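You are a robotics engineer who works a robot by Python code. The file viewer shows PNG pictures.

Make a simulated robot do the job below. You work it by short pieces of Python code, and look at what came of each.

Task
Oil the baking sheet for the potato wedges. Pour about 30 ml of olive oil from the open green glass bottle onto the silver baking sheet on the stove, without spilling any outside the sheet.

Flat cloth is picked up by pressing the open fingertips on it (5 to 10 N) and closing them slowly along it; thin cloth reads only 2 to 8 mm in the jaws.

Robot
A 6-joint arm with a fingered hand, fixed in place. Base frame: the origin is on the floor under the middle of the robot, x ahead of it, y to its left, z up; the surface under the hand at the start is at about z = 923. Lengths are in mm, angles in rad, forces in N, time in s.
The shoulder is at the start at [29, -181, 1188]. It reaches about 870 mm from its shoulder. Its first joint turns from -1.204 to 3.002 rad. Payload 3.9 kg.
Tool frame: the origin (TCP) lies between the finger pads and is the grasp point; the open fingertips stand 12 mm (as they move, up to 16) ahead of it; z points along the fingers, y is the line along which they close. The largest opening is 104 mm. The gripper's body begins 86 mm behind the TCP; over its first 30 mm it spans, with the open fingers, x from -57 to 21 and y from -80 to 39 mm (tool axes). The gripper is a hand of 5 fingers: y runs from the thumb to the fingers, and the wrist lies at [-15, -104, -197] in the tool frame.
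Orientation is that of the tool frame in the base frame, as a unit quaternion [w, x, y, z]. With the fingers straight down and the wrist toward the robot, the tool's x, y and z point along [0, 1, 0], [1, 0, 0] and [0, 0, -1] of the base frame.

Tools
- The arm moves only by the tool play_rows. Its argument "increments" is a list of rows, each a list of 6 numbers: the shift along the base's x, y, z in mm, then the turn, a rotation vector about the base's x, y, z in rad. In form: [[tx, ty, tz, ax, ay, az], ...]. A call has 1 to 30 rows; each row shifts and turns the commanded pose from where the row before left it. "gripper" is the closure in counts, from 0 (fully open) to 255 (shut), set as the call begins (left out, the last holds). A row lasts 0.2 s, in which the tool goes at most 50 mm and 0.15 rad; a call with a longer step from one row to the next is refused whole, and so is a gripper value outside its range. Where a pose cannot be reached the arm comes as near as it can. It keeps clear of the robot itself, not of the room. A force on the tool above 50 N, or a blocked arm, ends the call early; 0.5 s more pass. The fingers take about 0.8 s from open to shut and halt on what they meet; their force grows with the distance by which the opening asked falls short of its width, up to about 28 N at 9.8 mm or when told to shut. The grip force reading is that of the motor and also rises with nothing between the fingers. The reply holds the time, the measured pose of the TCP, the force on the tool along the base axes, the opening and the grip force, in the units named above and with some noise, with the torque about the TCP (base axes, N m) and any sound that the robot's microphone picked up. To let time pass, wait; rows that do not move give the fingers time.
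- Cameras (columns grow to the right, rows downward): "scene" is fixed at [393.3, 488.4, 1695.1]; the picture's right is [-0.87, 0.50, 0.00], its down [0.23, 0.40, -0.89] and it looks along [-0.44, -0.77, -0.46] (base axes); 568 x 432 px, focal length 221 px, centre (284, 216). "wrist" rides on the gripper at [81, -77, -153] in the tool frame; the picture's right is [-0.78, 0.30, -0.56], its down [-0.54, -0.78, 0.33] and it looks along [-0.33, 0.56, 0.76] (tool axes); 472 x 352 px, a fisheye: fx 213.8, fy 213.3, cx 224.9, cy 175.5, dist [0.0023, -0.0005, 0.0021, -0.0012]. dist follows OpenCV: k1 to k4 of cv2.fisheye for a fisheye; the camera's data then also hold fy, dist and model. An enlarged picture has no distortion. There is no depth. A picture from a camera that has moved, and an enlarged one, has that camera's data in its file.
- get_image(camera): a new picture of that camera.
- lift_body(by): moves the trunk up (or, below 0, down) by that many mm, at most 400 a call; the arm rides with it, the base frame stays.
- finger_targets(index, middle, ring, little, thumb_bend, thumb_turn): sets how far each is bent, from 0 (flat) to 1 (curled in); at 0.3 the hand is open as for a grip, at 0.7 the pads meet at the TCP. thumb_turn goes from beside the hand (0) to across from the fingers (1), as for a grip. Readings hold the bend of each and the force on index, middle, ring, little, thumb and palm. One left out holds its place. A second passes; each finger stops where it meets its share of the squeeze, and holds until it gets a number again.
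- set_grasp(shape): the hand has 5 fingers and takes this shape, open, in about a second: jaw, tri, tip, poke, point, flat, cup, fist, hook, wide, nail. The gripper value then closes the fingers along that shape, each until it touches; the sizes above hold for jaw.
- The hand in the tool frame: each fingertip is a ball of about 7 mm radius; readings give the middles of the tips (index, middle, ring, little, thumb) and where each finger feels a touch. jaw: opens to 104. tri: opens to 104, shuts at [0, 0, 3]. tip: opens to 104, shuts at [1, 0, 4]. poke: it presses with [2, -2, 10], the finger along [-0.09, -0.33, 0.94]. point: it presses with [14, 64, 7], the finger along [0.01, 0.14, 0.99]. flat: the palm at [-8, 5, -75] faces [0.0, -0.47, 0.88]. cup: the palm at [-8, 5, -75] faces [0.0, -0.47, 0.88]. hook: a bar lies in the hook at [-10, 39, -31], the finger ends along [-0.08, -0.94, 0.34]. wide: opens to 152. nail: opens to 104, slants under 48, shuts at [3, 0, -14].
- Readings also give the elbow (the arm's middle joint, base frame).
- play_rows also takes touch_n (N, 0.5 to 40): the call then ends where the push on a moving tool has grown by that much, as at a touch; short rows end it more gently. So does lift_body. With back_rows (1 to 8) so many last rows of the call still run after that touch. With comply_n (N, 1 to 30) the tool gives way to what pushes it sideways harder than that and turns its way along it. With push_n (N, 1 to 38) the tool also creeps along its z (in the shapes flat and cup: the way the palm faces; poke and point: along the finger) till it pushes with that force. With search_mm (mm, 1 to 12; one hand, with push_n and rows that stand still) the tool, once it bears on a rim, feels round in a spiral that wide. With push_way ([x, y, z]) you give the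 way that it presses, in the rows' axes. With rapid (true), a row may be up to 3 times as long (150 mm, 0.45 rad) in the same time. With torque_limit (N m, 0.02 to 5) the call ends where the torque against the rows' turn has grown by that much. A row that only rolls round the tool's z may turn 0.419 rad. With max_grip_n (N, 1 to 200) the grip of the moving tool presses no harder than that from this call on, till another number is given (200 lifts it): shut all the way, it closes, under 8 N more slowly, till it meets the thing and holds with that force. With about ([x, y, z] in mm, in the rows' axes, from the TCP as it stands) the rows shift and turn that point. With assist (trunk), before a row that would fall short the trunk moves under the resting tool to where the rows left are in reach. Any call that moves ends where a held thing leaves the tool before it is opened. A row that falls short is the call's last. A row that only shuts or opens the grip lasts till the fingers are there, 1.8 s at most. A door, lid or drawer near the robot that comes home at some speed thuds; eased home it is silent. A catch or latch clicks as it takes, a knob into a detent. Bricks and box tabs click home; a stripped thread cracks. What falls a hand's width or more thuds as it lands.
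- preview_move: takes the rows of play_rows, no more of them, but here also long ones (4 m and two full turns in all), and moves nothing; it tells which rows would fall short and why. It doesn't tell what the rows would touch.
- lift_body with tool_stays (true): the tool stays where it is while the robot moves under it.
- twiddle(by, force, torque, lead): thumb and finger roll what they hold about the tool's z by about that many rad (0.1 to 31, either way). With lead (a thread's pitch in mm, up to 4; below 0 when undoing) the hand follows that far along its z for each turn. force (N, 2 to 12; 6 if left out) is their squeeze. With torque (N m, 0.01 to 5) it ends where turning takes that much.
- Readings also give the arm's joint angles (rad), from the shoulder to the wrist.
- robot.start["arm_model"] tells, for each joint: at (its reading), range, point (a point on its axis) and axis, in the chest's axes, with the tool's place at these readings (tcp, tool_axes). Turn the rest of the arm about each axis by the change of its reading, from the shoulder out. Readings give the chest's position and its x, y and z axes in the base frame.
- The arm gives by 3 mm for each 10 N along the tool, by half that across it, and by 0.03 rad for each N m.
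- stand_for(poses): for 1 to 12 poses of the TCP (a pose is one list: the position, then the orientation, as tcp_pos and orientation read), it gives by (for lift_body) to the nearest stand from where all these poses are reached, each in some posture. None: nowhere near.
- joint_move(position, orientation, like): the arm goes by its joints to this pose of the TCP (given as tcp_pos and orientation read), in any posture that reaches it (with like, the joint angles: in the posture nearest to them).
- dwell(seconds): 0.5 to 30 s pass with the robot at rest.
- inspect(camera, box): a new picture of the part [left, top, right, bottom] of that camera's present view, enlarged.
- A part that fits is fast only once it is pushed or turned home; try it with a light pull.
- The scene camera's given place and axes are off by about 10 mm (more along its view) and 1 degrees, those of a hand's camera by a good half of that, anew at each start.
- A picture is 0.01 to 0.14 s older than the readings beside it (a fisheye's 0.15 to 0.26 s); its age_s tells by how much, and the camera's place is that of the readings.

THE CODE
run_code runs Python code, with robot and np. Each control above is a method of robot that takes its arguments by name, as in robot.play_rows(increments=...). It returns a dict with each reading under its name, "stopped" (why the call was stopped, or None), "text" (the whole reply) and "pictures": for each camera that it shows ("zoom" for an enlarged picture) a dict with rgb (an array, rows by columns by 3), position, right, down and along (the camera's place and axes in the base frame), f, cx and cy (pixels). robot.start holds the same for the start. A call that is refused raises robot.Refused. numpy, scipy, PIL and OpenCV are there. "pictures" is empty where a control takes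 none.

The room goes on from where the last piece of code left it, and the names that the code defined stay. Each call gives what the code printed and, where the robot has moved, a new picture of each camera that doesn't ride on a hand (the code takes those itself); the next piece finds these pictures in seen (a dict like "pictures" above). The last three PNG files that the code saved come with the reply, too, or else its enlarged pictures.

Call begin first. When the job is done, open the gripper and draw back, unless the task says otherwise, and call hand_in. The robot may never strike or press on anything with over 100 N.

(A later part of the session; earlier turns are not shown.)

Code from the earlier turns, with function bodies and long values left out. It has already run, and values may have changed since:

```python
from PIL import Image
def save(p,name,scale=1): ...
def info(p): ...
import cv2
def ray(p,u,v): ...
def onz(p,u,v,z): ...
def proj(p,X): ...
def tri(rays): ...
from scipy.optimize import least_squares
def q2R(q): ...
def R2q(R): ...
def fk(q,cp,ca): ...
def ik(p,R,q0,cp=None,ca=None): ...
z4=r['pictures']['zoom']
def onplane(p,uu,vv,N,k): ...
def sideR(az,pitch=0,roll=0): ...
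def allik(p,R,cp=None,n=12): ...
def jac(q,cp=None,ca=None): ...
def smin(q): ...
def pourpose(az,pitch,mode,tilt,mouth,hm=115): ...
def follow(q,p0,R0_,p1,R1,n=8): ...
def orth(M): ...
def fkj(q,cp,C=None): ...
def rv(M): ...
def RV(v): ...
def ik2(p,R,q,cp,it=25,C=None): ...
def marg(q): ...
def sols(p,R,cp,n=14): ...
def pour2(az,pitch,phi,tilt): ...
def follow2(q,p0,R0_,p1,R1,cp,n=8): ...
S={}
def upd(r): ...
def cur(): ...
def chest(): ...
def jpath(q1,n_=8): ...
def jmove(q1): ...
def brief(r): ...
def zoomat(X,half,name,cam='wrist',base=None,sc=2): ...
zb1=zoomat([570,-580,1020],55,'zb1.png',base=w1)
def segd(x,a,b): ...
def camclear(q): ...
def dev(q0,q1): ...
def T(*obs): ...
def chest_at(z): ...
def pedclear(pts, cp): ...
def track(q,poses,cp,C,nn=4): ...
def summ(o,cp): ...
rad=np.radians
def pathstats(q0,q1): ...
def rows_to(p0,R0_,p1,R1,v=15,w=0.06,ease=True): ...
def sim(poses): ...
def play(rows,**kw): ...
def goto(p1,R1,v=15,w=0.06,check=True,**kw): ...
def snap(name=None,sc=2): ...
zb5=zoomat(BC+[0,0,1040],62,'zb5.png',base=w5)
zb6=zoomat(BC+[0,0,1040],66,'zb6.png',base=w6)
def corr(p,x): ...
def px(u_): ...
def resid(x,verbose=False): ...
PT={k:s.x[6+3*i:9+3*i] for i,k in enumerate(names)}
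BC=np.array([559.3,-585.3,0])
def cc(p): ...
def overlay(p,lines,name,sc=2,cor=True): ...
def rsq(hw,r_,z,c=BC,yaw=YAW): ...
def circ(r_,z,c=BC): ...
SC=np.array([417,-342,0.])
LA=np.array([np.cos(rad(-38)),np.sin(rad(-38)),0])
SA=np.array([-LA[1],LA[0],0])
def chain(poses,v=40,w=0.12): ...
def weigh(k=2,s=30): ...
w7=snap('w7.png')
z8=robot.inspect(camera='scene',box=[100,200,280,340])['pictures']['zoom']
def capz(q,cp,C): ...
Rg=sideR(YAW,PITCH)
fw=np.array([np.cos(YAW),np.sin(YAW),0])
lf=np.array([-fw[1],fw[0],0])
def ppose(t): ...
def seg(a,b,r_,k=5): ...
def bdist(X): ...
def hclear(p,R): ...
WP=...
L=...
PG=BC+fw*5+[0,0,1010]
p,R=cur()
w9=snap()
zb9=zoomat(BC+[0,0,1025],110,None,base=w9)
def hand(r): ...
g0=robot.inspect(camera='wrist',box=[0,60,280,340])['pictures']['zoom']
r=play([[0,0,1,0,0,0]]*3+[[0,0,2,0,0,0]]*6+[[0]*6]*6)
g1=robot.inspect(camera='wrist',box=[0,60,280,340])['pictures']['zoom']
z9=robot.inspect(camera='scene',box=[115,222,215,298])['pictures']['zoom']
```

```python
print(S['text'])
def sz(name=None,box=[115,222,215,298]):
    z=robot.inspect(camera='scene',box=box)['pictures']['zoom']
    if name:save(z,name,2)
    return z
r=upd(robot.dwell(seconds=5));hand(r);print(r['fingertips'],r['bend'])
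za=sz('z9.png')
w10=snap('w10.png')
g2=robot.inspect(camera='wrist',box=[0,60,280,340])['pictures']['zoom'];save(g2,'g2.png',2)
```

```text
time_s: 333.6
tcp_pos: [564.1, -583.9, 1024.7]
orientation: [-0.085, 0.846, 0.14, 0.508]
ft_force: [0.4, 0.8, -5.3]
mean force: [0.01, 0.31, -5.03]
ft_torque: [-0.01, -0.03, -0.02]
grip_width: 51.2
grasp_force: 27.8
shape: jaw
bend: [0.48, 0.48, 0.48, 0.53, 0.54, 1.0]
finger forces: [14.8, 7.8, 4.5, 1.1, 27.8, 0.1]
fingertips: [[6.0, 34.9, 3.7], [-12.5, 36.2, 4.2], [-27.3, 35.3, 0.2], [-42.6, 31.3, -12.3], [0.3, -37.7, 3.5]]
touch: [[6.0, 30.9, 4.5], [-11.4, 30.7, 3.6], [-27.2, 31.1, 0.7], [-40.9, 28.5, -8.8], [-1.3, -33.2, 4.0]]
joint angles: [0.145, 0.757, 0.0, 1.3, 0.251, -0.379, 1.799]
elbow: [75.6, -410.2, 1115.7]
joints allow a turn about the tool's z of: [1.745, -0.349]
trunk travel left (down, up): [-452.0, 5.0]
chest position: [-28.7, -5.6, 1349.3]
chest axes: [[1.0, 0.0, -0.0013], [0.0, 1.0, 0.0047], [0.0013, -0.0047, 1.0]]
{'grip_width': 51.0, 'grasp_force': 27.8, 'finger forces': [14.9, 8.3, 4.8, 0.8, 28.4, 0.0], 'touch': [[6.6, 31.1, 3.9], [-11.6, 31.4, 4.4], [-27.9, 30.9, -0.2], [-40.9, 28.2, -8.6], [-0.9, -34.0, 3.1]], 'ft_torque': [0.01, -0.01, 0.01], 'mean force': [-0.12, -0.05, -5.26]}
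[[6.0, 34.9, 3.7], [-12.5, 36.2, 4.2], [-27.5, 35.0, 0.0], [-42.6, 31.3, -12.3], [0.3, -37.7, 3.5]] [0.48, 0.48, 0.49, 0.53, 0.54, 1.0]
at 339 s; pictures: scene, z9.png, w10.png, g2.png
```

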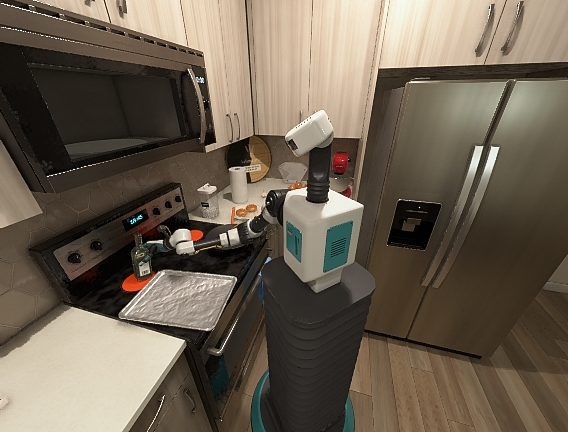

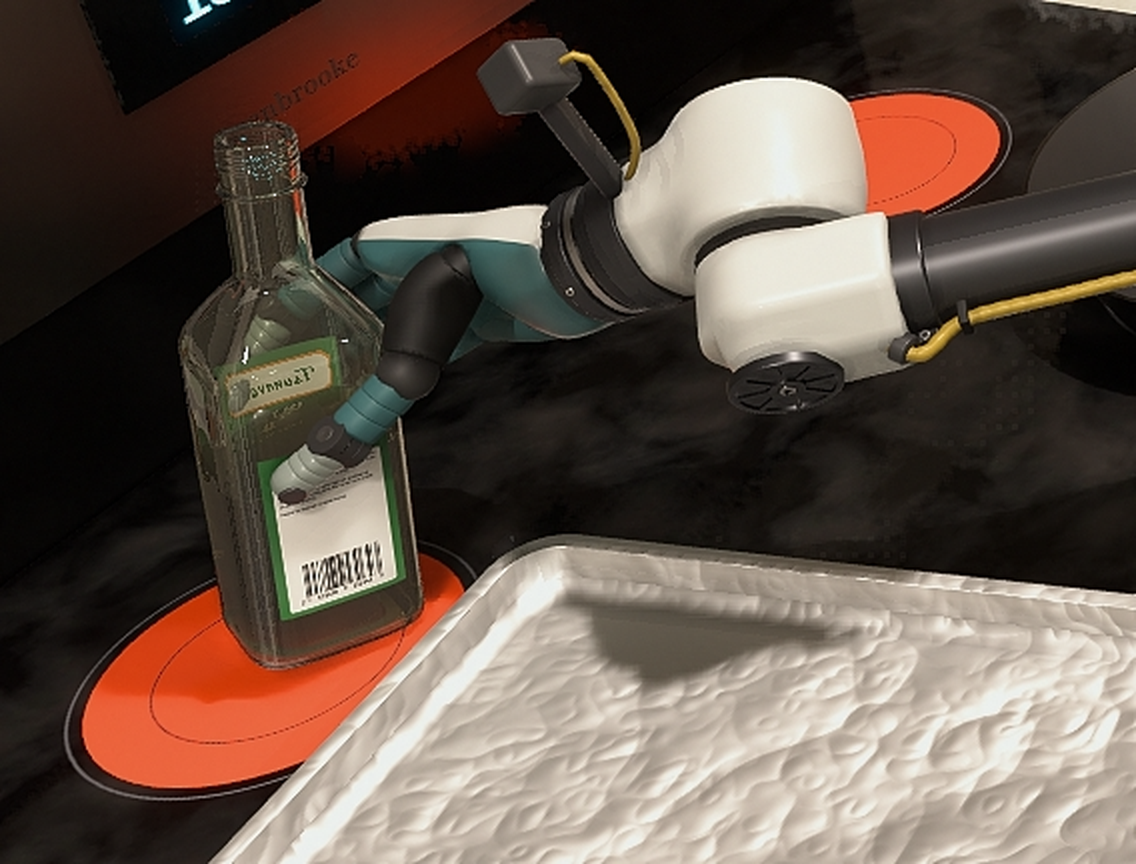

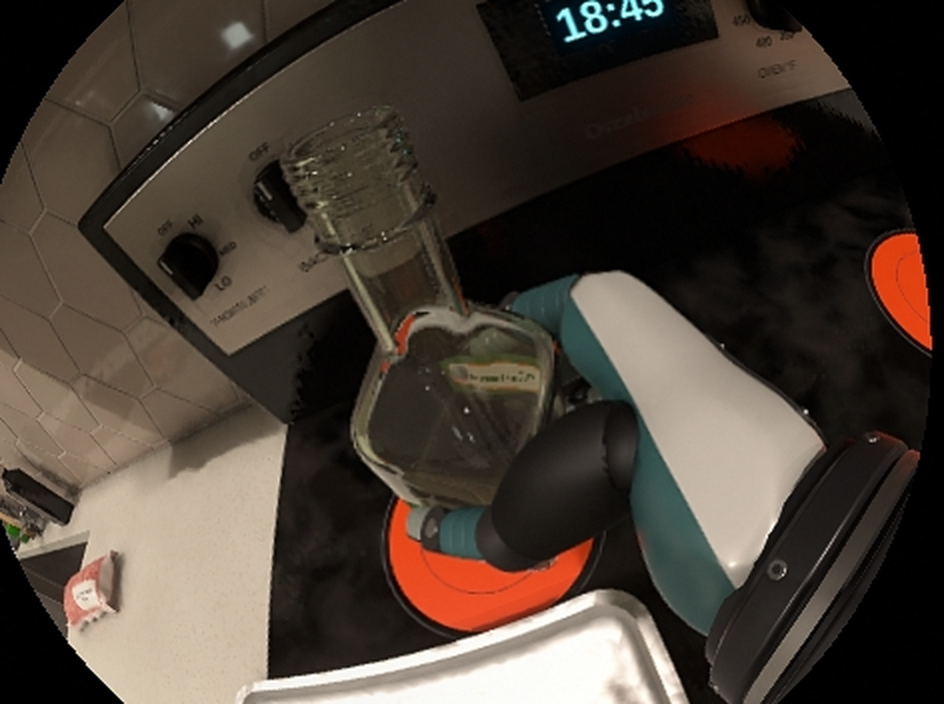

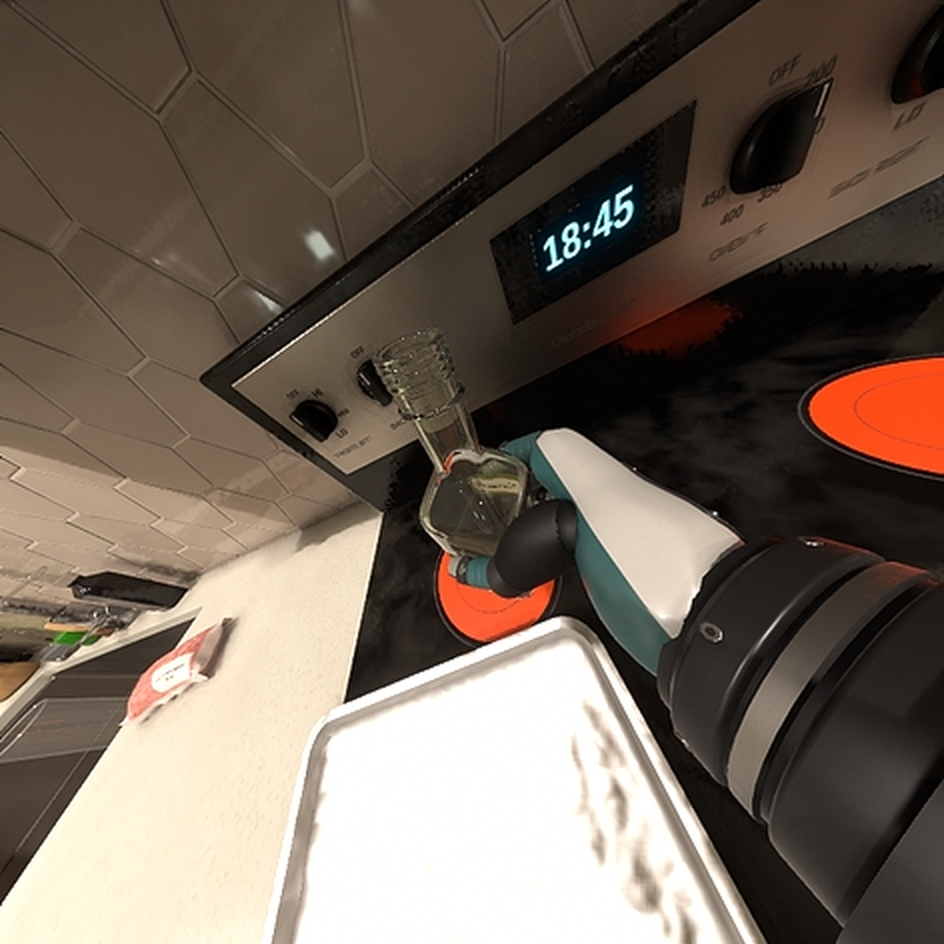

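```python
# calibrate scene camera from known points (bottle at rest, picture z2 and the earlier 115,222 box)
ref=dict(za);  # same intrinsics as the earlier z9 pictures
SO=[(ref,180,175,PT['mouth']),(ref,243,489,PT['TL']),(ref,369,436,PT['TR']),(ref,416,575,PT['BR']),(ref,300,631,PT['BL']),(ref,123,115,PT['disp']),(z8,575,225,PT['burner']),(z4,330,573,PT['pll']),(z4,250,436,PT['pul']),(z8,575,575,np.array(cc(w7)['position']))][:-1]
def rs(x):
    o=[x[:3]/10,x[3:]/0.017]
    for p,u_,v_,X in SO:o.append((proj(corr(p,x),X)-[px(u_),px(v_)])/p['f']/0.0012)
    return np.concatenate(o)
s=least_squares(rs,np.zeros(6),loss='soft_l1');XS=s.x;print(XS[:3],np.degrees(XS[3:]),s.fun[6:].round(1))
def cs(p):return corr(p,XS)
B0=BC+[0,0,1009.]
PT['ring']=BC+[0,0,1126.]
def fitb(obs,x0=None):
    def f(x):
        o=[x[:3]/30,x[3:]/1.0]
        for p,u_,v_,k in obs:
            X=B0+x[:3]+RV(x[3:])@(PT[k]-B0);oo,d=ray(p,px(u_),px(v_));o.append(np.cross(X-oo,d)/0.7)
        return np.concatenate(o)
    s=least_squares(f,np.zeros(6) if x0 is None else x0);return s.x,s.fun[6:]
x,f=fitb([(cs(za),256,140,'mouth'),(cs(za),257,464,'TL'),(cs(za),282,621,'BL'),(cs(za),405,580,'BR'),(cc(w10),342,131,'mouth')])
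Bm=np.c_[fw,lf,[0,0,1]];print('shift fw,lf,up',Bm.T@x[:3],'rot deg about fw,lf,up',np.degrees(Bm.T@x[3:]),f.round(1))
def Lmoved(x):return [((Ln-B0)@RV(x[3:]).T+B0+x[:3],c_) for Ln,c_ in L]
overlay(cs(za),Lmoved(x),'o1.png',cor=False);overlay(w10,Lmoved(x),'o2.png')
```

```text
[-9.39  -1.656 28.491] [-0.644  0.379  0.404] [-1.3 -0.4  0.7  0.7 -0.6 -0.3  0.7 -0.2 -0.2  1.5  0.5 -0.6 -1.1  1.4  6.3 -1.  -0.6  0.1]
shift fw,lf,up [-8.21  -2.947  2.111] rot deg about fw,lf,up [ 0.649 -8.758 -5.306] [ 1.   0.   0.2 -0.  -0.1  0.1 -0.2  0.7 -1.   0.2 -0.6  0.9 -0.6 -0.8 -0.5]
at 339 s; pictures: o1.png, o2.png
```

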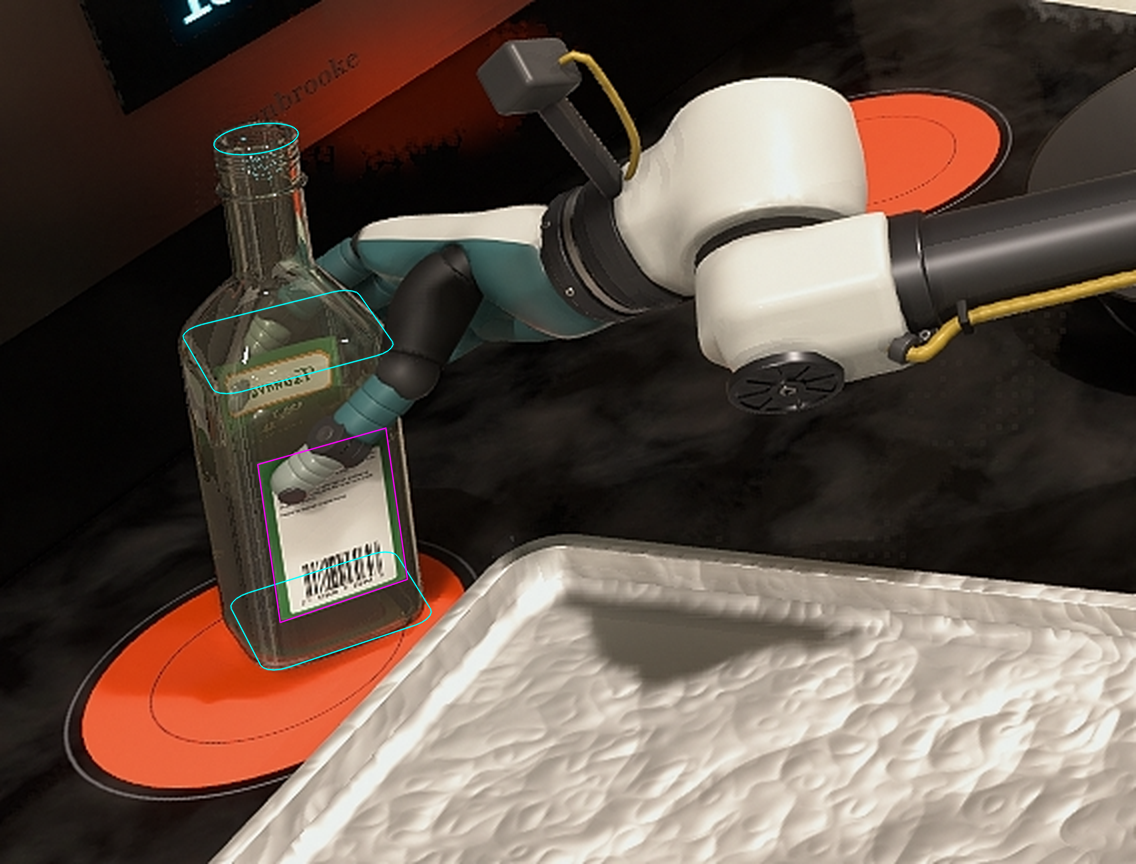

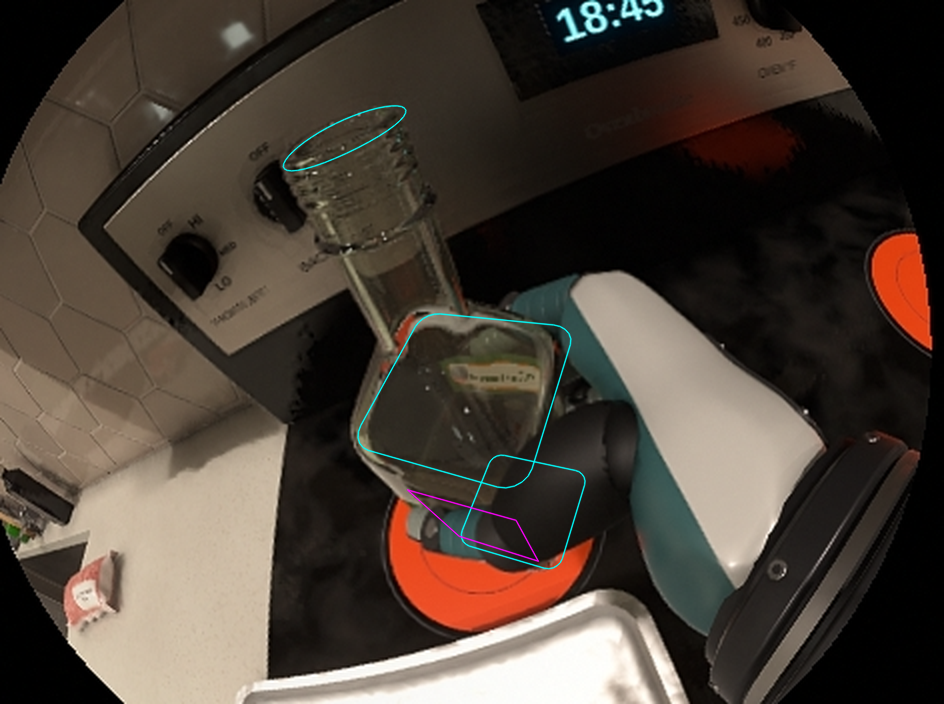

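```python
ims=[za]
for i in range(3):
    r=play([[0,0,2,0,0,0]]*2);r=upd(robot.dwell(seconds=4));hand(r);ims.append(sz())
Image.fromarray(np.hstack([p['rgb'][30:370,60:260] for p in ims]).astype(np.uint8)).resize((1600,680),Image.LANCZOS).save('strip.png')
w11=snap('w11.png')
```

```text
t 339.3 tcp [564.3, -584.7, 1028.0] q [0.143, 0.766, 0.0, 1.312, 0.257, -0.389, 1.805] elbow [73.5, -411.1, 1117.9] F [0.5, 0.2, -5.2] w 51.0 stopped None
{'grip_width': 50.7, 'grasp_force': 27.3, 'finger forces': [15.2, 8.0, 4.2, 0.8, 27.7, 0.0], 'touch': [[6.2, 31.0, 3.8], [-11.7, 31.3, 4.2], [-27.9, 31.1, 0.1], [-40.6, 28.1, -9.0], [0.1, -33.4, 2.8]], 'ft_torque': [0.0, -0.02, 0.04], 'mean force': [0.12, -0.07, -5.35]}
t 343.9 tcp [565.1, -583.9, 1031.6] q [0.141, 0.771, 0.0, 1.319, 0.26, -0.396, 1.806] elbow [75.1, -413.2, 1118.0] F [-0.5, 0.6, -6.4] w 50.7 stopped None
{'grip_width': 50.7, 'grasp_force': 28.2, 'finger forces': [15.4, 8.1, 4.3, 0.5, 27.6, 0.0], 'touch': [[6.6, 31.4, 4.1], [-12.0, 31.3, 5.1], [-26.5, 31.3, 1.9], [-40.1, 28.0, -8.7], [0.0, -33.9, 3.4]], 'ft_torque': [0.01, -0.07, -0.03], 'mean force': [-0.01, 0.11, -5.44]}
t 348.7 tcp [565.3, -584.2, 1036.0] q [0.138, 0.782, 0.0, 1.332, 0.26, -0.407, 1.815] elbow [71.7, -414.8, 1119.4] F [-0.3, 1.0, -5.1] w 50.7 stopped None
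{'grip_width': 50.5, 'grasp_force': 28.1, 'finger forces': [15.1, 8.0, 4.4, 0.5, 27.5, 0.0], 'touch': [[5.4, 31.0, 3.9], [-12.1, 31.0, 3.9], [-26.9, 30.8, 1.1], [-39.6, 28.4, -8.9], [-0.5, -33.9, 3.3]], 'ft_torque': [0.01, -0.03, 0.0], 'mean force': [0.02, -0.04, -5.35]}
at 353 s; pictures: scene, strip.png, w11.png
```

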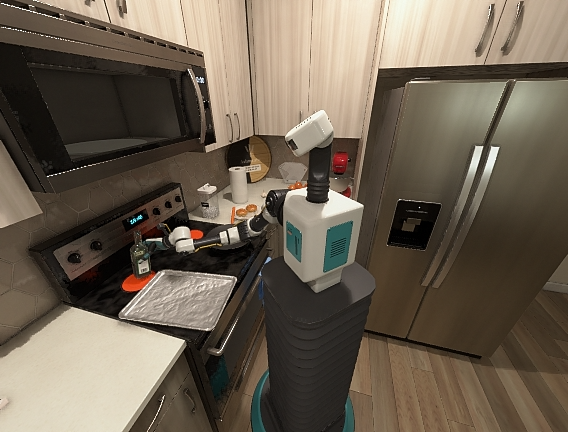

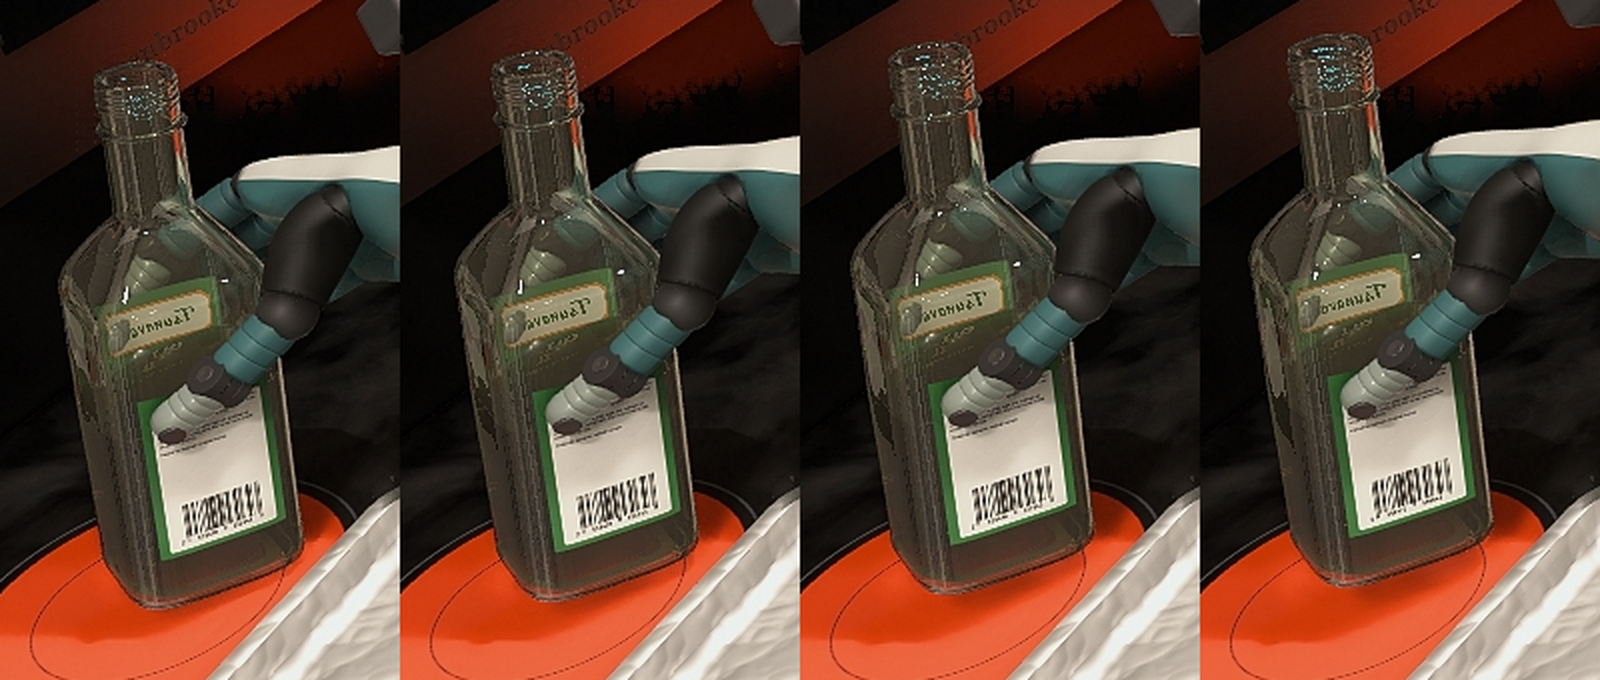

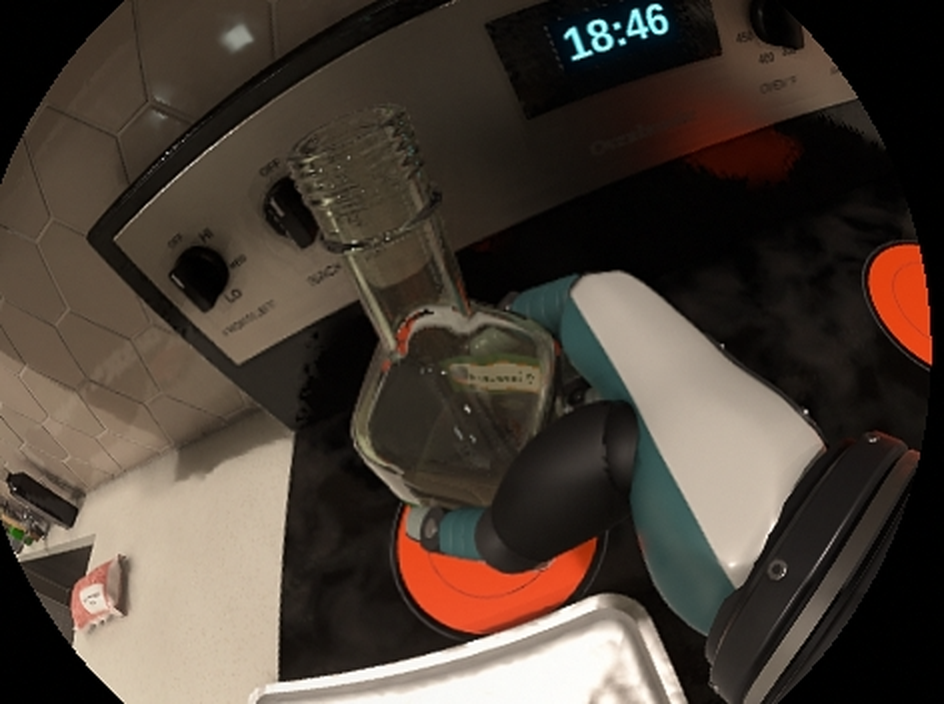

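```python
def gray(p):return cv2.cvtColor(p['rgb'].astype(np.uint8),cv2.COLOR_RGB2GRAY).astype(np.float32)
def ecc(a,b,box):
    x0,y0,x1,y1=box;A=cv2.GaussianBlur(gray(a),(0,0),1);B=cv2.GaussianBlur(gray(b),(0,0),1)
    M=np.array([[1,0,x0],[0,1,y0]],np.float32)
    c,M=cv2.findTransformECC(A[y0:y1,x0:x1],B,M,cv2.MOTION_EUCLIDEAN,(3,100,1e-6),None,1)
    ce=np.array([(x1-x0)/2,(y1-y0)/2,1]);return np.round(M@ce-[(x0+x1)/2,(y0+y1)/2],2),round(float(np.degrees(np.arctan2(M[1,0],M[0,0]))),2),round(c,3)
bx=[125,228,165,285]
a0=sz('a0.png',bx);W0=[]
seq=[a0]
for i in range(3):
    r=upd(robot.dwell(seconds=20));hand(r);print(r['bend'],r['fingertips']);W0.append(r['mean force']);seq.append(sz(None,bx))
Image.fromarray(np.hstack([p['rgb'][:,130:440] for p in seq]).astype(np.uint8)).resize((1860,648),Image.LANCZOS).save('strip.png')
w12=snap('w12.png')
```

```text
{'grip_width': 50.4, 'grasp_force': 28.4, 'finger forces': [15.7, 8.0, 3.7, 0.0, 27.4, 0.0], 'touch': [[5.8, 31.4, 3.7], [-12.5, 31.0, 4.0], [-28.1, 30.3, -0.7], None, [0.6, -34.6, 3.4]], 'ft_torque': [0.0, -0.01, -0.02], 'mean force': [-0.02, 0.01, -5.34]}
[0.48, 0.48, 0.49, 0.52, 0.55, 0.99] [[7.0, 35.7, 3.7], [-12.9, 34.7, 4.0], [-28.3, 35.1, 0.0], [-42.6, 32.4, -12.4], [1.0, -37.6, 2.8]]
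{'grip_width': 50.4, 'grasp_force': 28.7, 'finger forces': [15.7, 7.7, 4.2, 0.1, 27.3, 0.0], 'touch': [[6.5, 30.7, 4.0], [-12.2, 30.9, 3.9], [-26.6, 30.8, 0.6], None, [0.0, -34.4, 3.0]], 'ft_torque': [0.01, -0.06, -0.02], 'mean force': [0.04, -0.03, -5.38]}
[0.48, 0.48, 0.48, 0.52, 0.55, 1.0] [[5.8, 34.9, 4.3], [-11.6, 36.1, 4.2], [-27.3, 35.0, 0.5], [-42.6, 32.4, -12.4], [-0.1, -37.8, 2.9]]
{'grip_width': 50.8, 'grasp_force': 27.9, 'finger forces': [15.4, 8.1, 4.0, 0.0, 27.5, 0.1], 'touch': [[5.6, 31.1, 3.9], [-12.2, 30.5, 3.7], [-28.1, 30.6, -0.4], None, [0.2, -33.4, 3.0]], 'ft_torque': [-0.02, -0.04, 0.03], 'mean force': [-0.03, -0.01, -5.4]}
[0.48, 0.48, 0.49, 0.52, 0.55, 1.0] [[5.8, 34.9, 4.3], [-12.1, 34.6, 4.0], [-28.5, 34.8, 0.6], [-42.6, 32.4, -12.4], [-0.1, -37.8, 2.9]]
at 413 s; pictures: scene, a0.png, strip.png, w12.png
```

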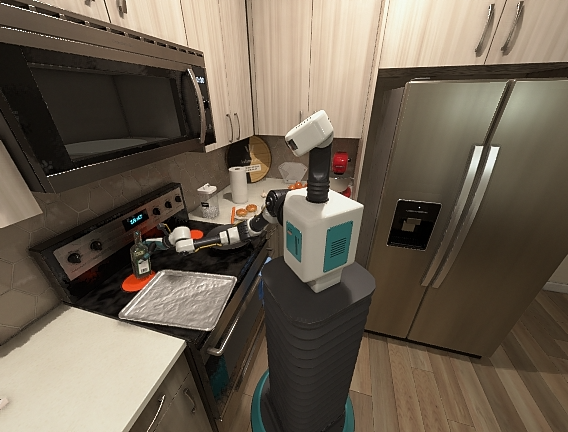

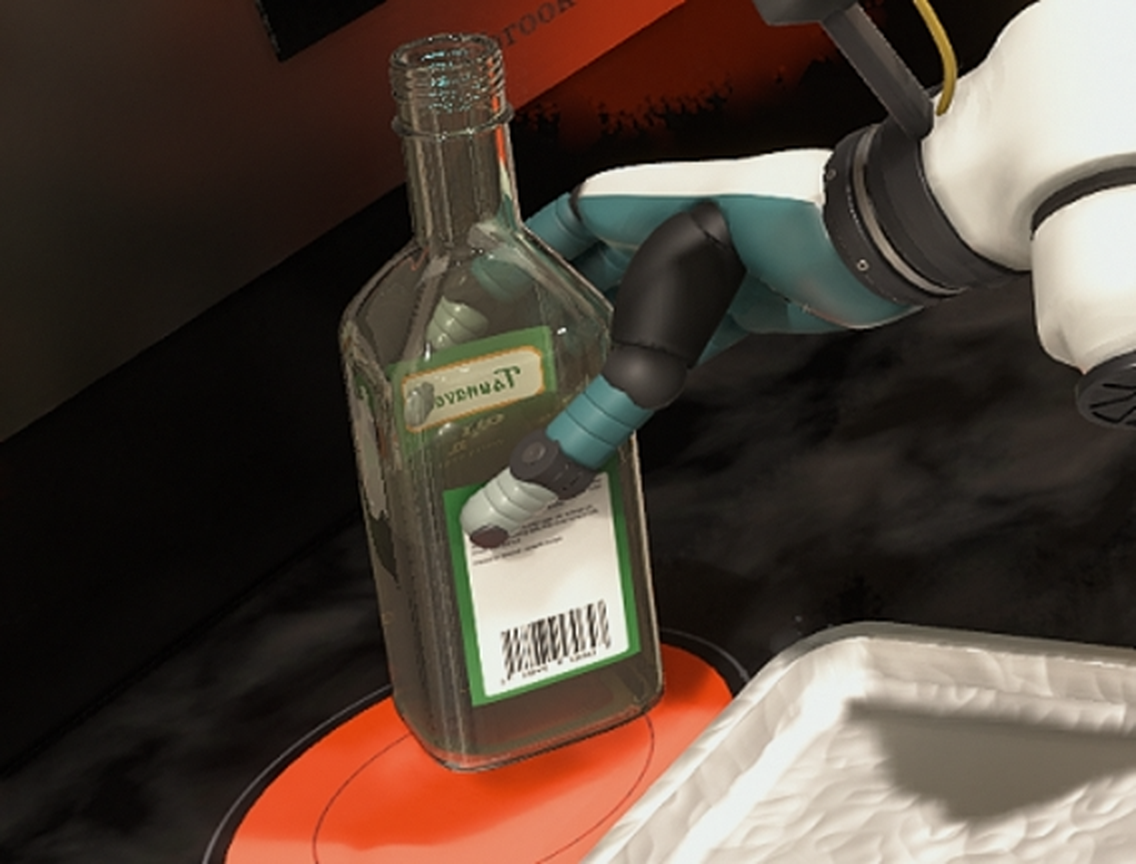

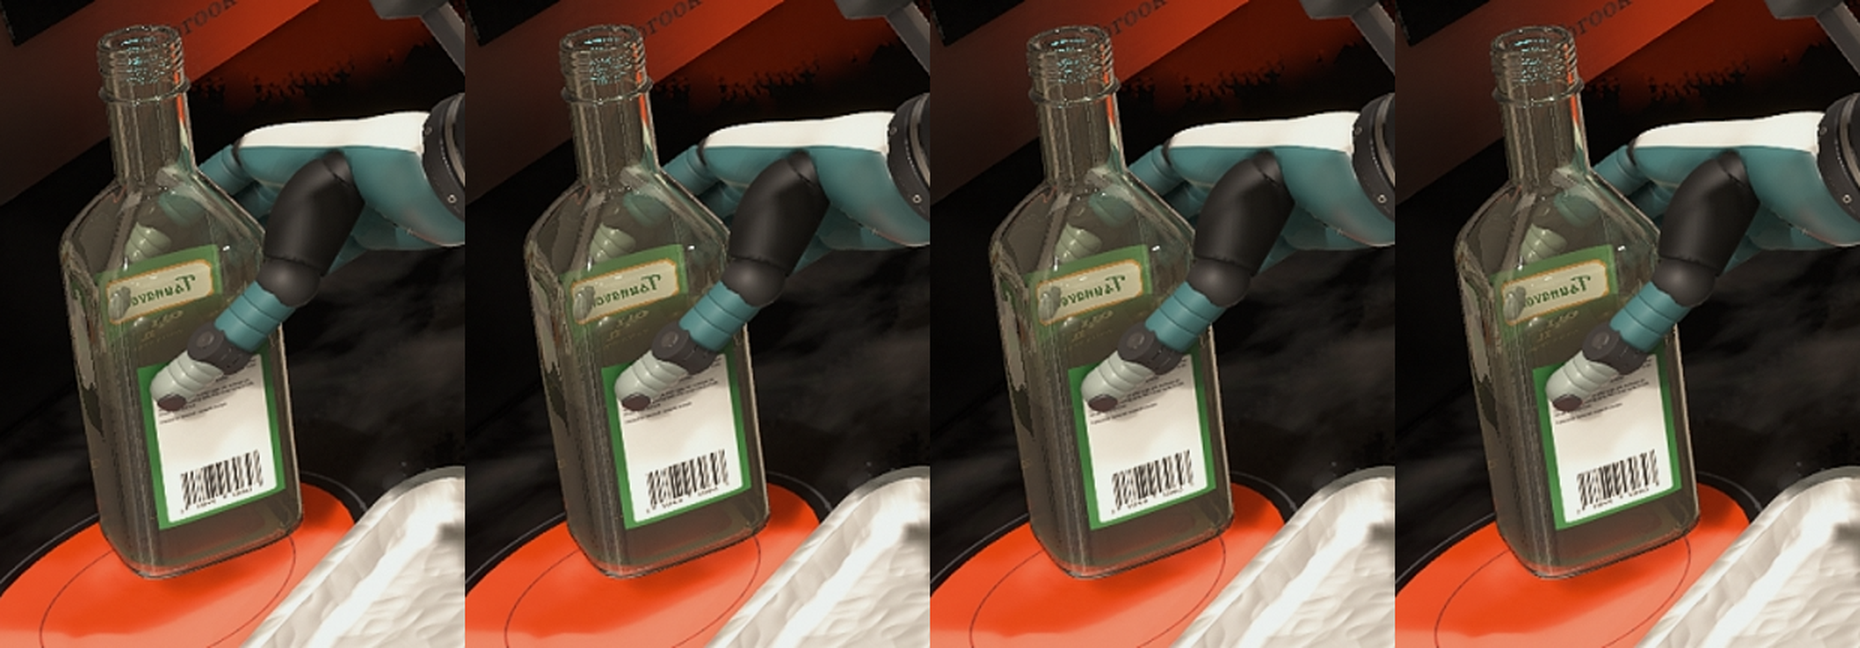

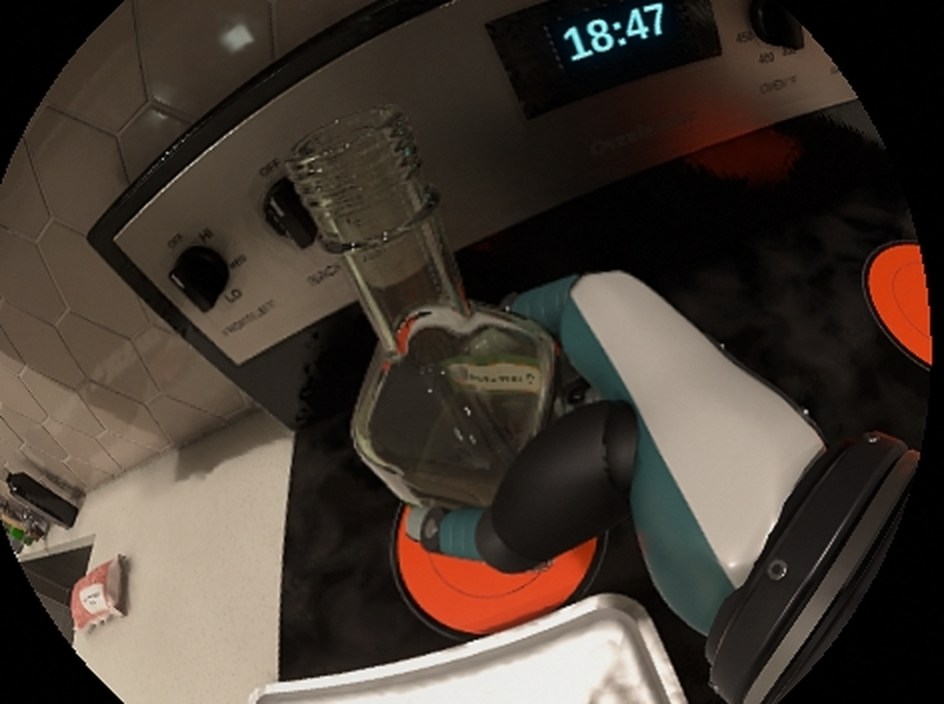

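```python
PT['ring']=BC+[0,0,tri([ray(cc(zb6),px(266),px(243)),ray(cc(zb5),px(263),px(242)),ray(cc(zb1),px(668),px(151))])[0][2]];print(PT['ring'])
obs=[(cs(a0),447,56,'mouth'),(cs(a0),452,118,'ring'),(cs(a0),443,491,'TL'),(cs(a0),472,706,'BL'),(cs(a0),639,652,'BR'),(cc(w11),348,133,'mouth'),(cc(w11),381,221,'ring')]
x,f=fitb(obs);print('shift fw,lf,up',Bm.T@x[:3],'rot deg about fw,lf,up',np.degrees(Bm.T@x[3:]),f.round(1))
overlay(cs(a0),Lmoved(x),'o1.png',cor=False);overlay(w11,Lmoved(x),'o2.png')
p,R=cur();print(p)
Rb=RV(x[3:]);AXT=R.T@Rb[:,2];MT=R.T@(B0+x[:3]+Rb@(PT['mouth']-B0)-p);BT=R.T@(B0+x[:3]+Rb@(BC+[0,0,923]-B0)-p)
print('axis in tool',AXT,'mouth',MT,'base',BT)
```

```text
[ 559.3   -585.3   1126.491]
shift fw,lf,up [-7.524 -3.246 15.123] rot deg about fw,lf,up [ 0.702 -9.619 -4.168] [ 0.9  0.3 -0.3 -1.7 -0.5  0.5 -0.6 -0.  -0.1 -0.2  0.5 -0.8  0.3 -0.4  0.6  0.1  0.3 -0.9  0.8  0.4  1.3]
[ 565.4 -584.2 1035.7]
axis in tool [ 0.792  0.004 -0.611] mouth [ 93.837   2.88  -91.843] base [-84.722   1.974  45.909]
at 413 s; pictures: o1.png, o2.png
```

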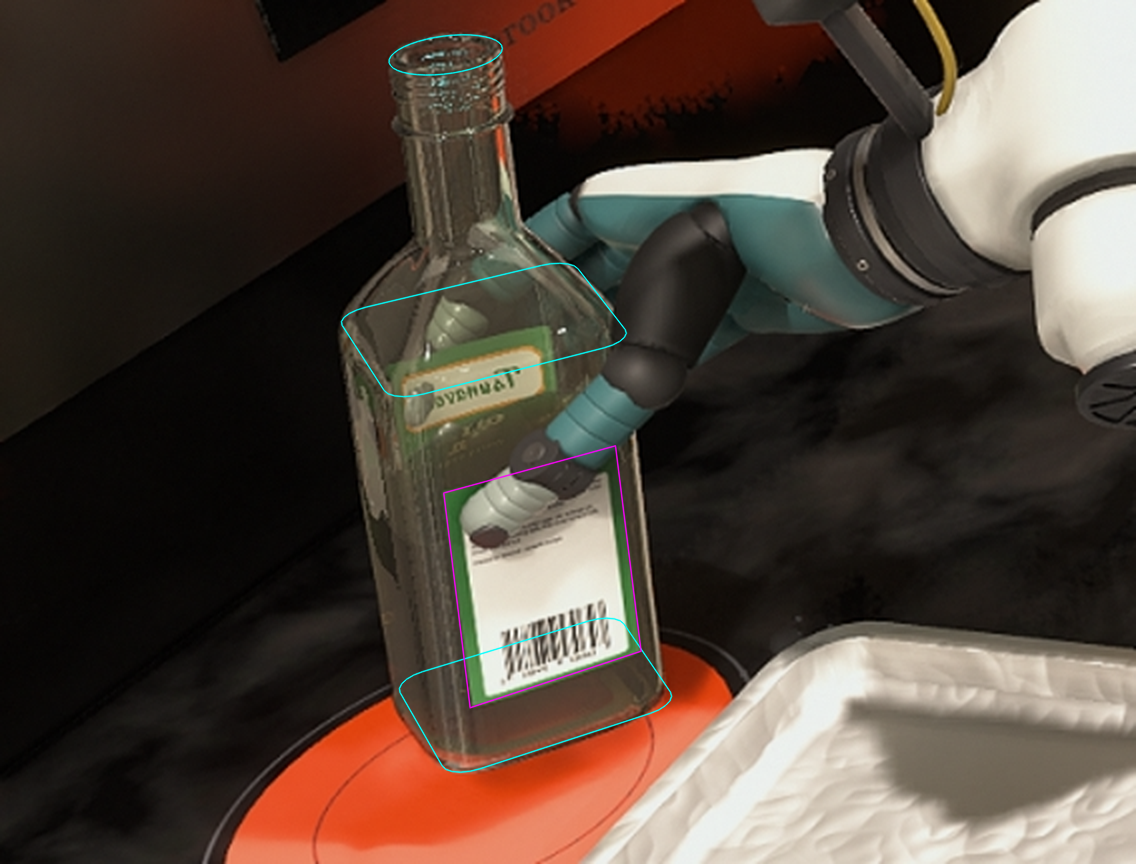

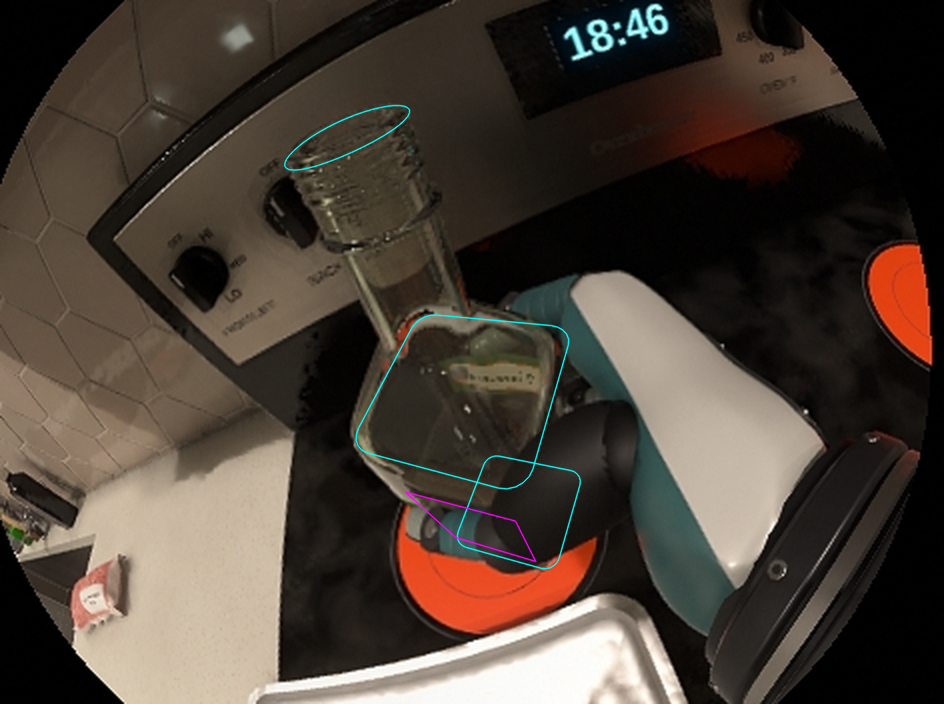

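```python
PITCH2=-np.arctan2(-AXT[2],AXT[0]);print(np.degrees(PITCH2))
def bottlepts(p,R):
    a=R@AXT;b=p+R@BT;m=p+R@MT;y=R[:,1];f=np.cross(y,a)
    return np.array([b+a*h+y*sy*28+f*sf*28 for h in(0,135) for sy in(-1,1) for sf in(-1,1)]),m,a
cp,C=chest();pm=fkj(np.array(S['joint angles']),cp,C)[0];off=pm-cur()[0]
for az,phi,l,s_ in [(-12,45,55,20),(-8,45,55,20),(-8,42,60,20),(-12,42,65,15),(-15,45,65,15)]:
    R85,d=pour2(rad(az),PITCH2,rad(phi),rad(85));m=SC+LA*l+SA*s_;pu=m-(R85@MT)*[1,1,0]
    poses=[cur(),(cur()[0]+[0,0,55],cur()[1]),(np.array([470,-500,1090.]),sideR(rad(-5),rad(-32))),(pu+[0,0,1085],pour2(rad(az),PITCH2,rad(phi),rad(10))[0])]+[(pu+[0,0,1085-45*np.clip((t-30)/45,0,1)],pour2(rad(az),PITCH2,rad(phi),rad(t))[0]) for t in (30,75,85,95)]
    o=track(np.array(S['joint angles']),[(a+off,b) for a,b in poses],cp,C,4)
    print(az,phi,l,s_,pu.round(0),{k:float(v) for k,v in summ(o,cp).items()},'cap',[round(capz(o[i][0],cp,C)) for i in (-9,-5,-1)],o[-1][0].round(2),'mouth z',round(bottlepts(*poses[-2])[1][2]),'bottle low',round(min(bottlepts(*pp)[0][:,2].min() for pp in poses[1:])))
```

```text
-37.65489180132377
-12 45 55 20 [ 369. -438.    0.] {'e': 0.0, 's': 57.0, 'ped': 53.0, 'ez': 1022.0, 'wz': 1078.0, 'q4': 2.28, 'q6': 1.67, 'm': 0.23} cap [1000, 984, 967] [ 0.06  0.09  0.    1.6  -1.5  -1.5   0.97] mouth z 1064 bottle low 987
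-8 45 55 20 [ 375. -445.    0.] {'e': 0.0, 's': 51.0, 'ped': 59.0, 'ez': 1022.0, 'wz': 1078.0, 'q4': 2.29, 'q6': 1.64, 'm': 0.22} cap [1000, 984, 967] [ 0.03  0.11  0.    1.63 -1.47 -1.44  0.97] mouth z 1064 bottle low 987
-8 42 60 20 [ 374. -442.    0.] {'e': 0.0, 's': 51.0, 'ped': 55.0, 'ez': 1023.0, 'wz': 1088.0, 'q4': 2.3, 'q6': 1.67, 'm': 0.21} cap [1010, 993, 976] [ 0.07  0.1   0.    1.61 -1.44 -1.5   0.91] mouth z 1065 bottle low 987
-12 42 65 15 [ 370. -442.    0.] {'e': 0.0, 's': 57.0, 'ped': 54.0, 'ez': 1025.0, 'wz': 1088.0, 'q4': 2.28, 'q6': 1.71, 'm': 0.23} cap [1010, 993, 976] [ 0.1   0.09  0.    1.57 -1.45 -1.56  0.92] mouth z 1065 bottle low 987
-15 45 65 15 [ 370. -442.    0.] {'e': 0.0, 's': 57.0, 'ped': 55.0, 'ez': 1024.0, 'wz': 1078.0, 'q4': 2.25, 'q6': 1.7, 'm': 0.26} cap [1000, 984, 967] [ 0.09  0.1   0.    1.55 -1.49 -1.55  0.98] mouth z 1064 bottle low 987
at 413 s; pictures: none, as the robot has not moved
```

```python
AZ=rad(-7);PHI=rad(45)
R85,D=pour2(AZ,PITCH2,PHI,rad(85));MOUTH=SC+LA*62+SA*12;PU=MOUTH-(R85@MT)*[1,1,0];print(PU,MOUTH)
def ppose(t): return PU+[0,0,1085-47*np.clip((t-30)/45,0,1)],pour2(AZ,PITCH2,PHI,rad(t))[0]
def gm(p,R,v=8,w=0.035):
    s=sim([(p,R)]);assert s['e']<1.5 and s['ez']>995
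    p0,R0_=cur();t=robot.preview_move(increments=rows_to(p0,R0_,p,R,40,0.12,False))['text']
    if 'would fall short' in t: print(t);raise Exception('short')
    r=play(rows_to(p0,R0_,p,R,v,w));hand(r);return r
def neck(name=None):
    z=robot.inspect(camera='wrist',box=[110,30,290,210])['pictures']['zoom']
    if name:save(z,name,1)
    return z
NK=[neck()]
gm(cur()[0]+[0,0,55],cur()[1],v=5);NK.append(neck())
gm(np.array([470,-505,1090.]),sideR(rad(-5),rad(-30)));NK.append(neck())
gm(*ppose(10));NK.append(neck())
Image.fromarray(np.hstack([p['rgb'] for p in NK]).astype(np.uint8)).save('strip.png')
sz('z9.png',[130,215,250,320]);
```

```text
[ 377.213 -456.967    0.   ] [ 473.245 -370.715    0.   ]
sim {'e': 0.0, 's': 57.0, 'ped': 184.0, 'ez': 1122.0, 'wz': 1120.0, 'q4': 1.46, 'q6': 0.52, 'm': 1.05, 'hand_z': 1003, 'bottle': 68} [ 0.12  0.89  0.    1.46  0.31 -0.52  1.88]
t 415.6 tcp [564.3, -583.1, 1091.7] q [0.113, 0.89, 0.0, 1.466, 0.307, -0.517, 1.887] elbow [61.9, -441.1, 1146.4] F [-1.0, 0.5, -5.5] w 50.8 stopped None
{'grip_width': 50.8, 'grasp_force': 28.1, 'finger forces': [15.5, 8.1, 4.0, 0.1, 27.5, 0.0], 'touch': [[6.3, 31.5, 4.4], [-12.0, 30.9, 3.9], [-27.8, 29.5, -0.2], None, [0.0, -34.1, 1.8]], 'ft_torque': [-0.02, -0.04, 0.0], 'mean force': None}
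sim {'e': 0.0, 's': 66.0, 'ped': 179.0, 'ez': 1110.0, 'wz': 1175.0, 'q4': 1.96, 'q6': 1.18, 'm': 0.52, 'hand_z': 1059, 'bottle': 32} [-0.16  0.77  0.    1.96 -0.3  -1.18  2.47]
t 420.1 tcp [468.8, -504.2, 1091.1] q [-0.166, 0.77, 0.0, 1.962, -0.304, -1.166, 2.475] elbow [2.0, -414.0, 1111.1] F [-0.6, -0.2, -5.7] w 50.8 stopped None
{'grip_width': 50.8, 'grasp_force': 28.0, 'finger forces': [15.4, 8.2, 4.0, 0.1, 27.5, 0.0], 'touch': [[5.9, 31.2, 3.6], [-12.1, 30.9, 3.4], [-27.1, 30.7, 0.3], None, [-0.1, -33.9, 3.4]], 'ft_torque': [-0.04, -0.04, 0.03], 'mean force': None}
sim {'e': 0.0, 's': 43.0, 'ped': 172.0, 'ez': 1101.0, 'wz': 1179.0, 'q4': 2.28, 'q6': 1.56, 'm': 0.24, 'hand_z': 1060, 'bottle': 85} [-0.31  0.71  0.    2.28 -0.36 -1.56  2.23]
t 423.8 tcp [379.2, -459.8, 1084.4] q [-0.316, 0.714, 0.0, 2.267, -0.356, -1.552, 2.239] elbow [-38.6, -396.9, 1102.6] F [0.2, 0.0, -5.9] w 50.8 stopped None
{'grip_width': 50.8, 'grasp_force': 27.9, 'finger forces': [15.3, 8.0, 3.9, 0.0, 27.6, 0.1], 'touch': [[6.0, 31.1, 4.1], [-11.0, 30.8, 4.3], [-26.6, 31.5, 1.4], None, [0.8, -33.9, 2.7]], 'ft_torque': [0.03, -0.05, 0.0], 'mean force': None}
at 424 s; pictures: scene, strip.png, z9.png
```

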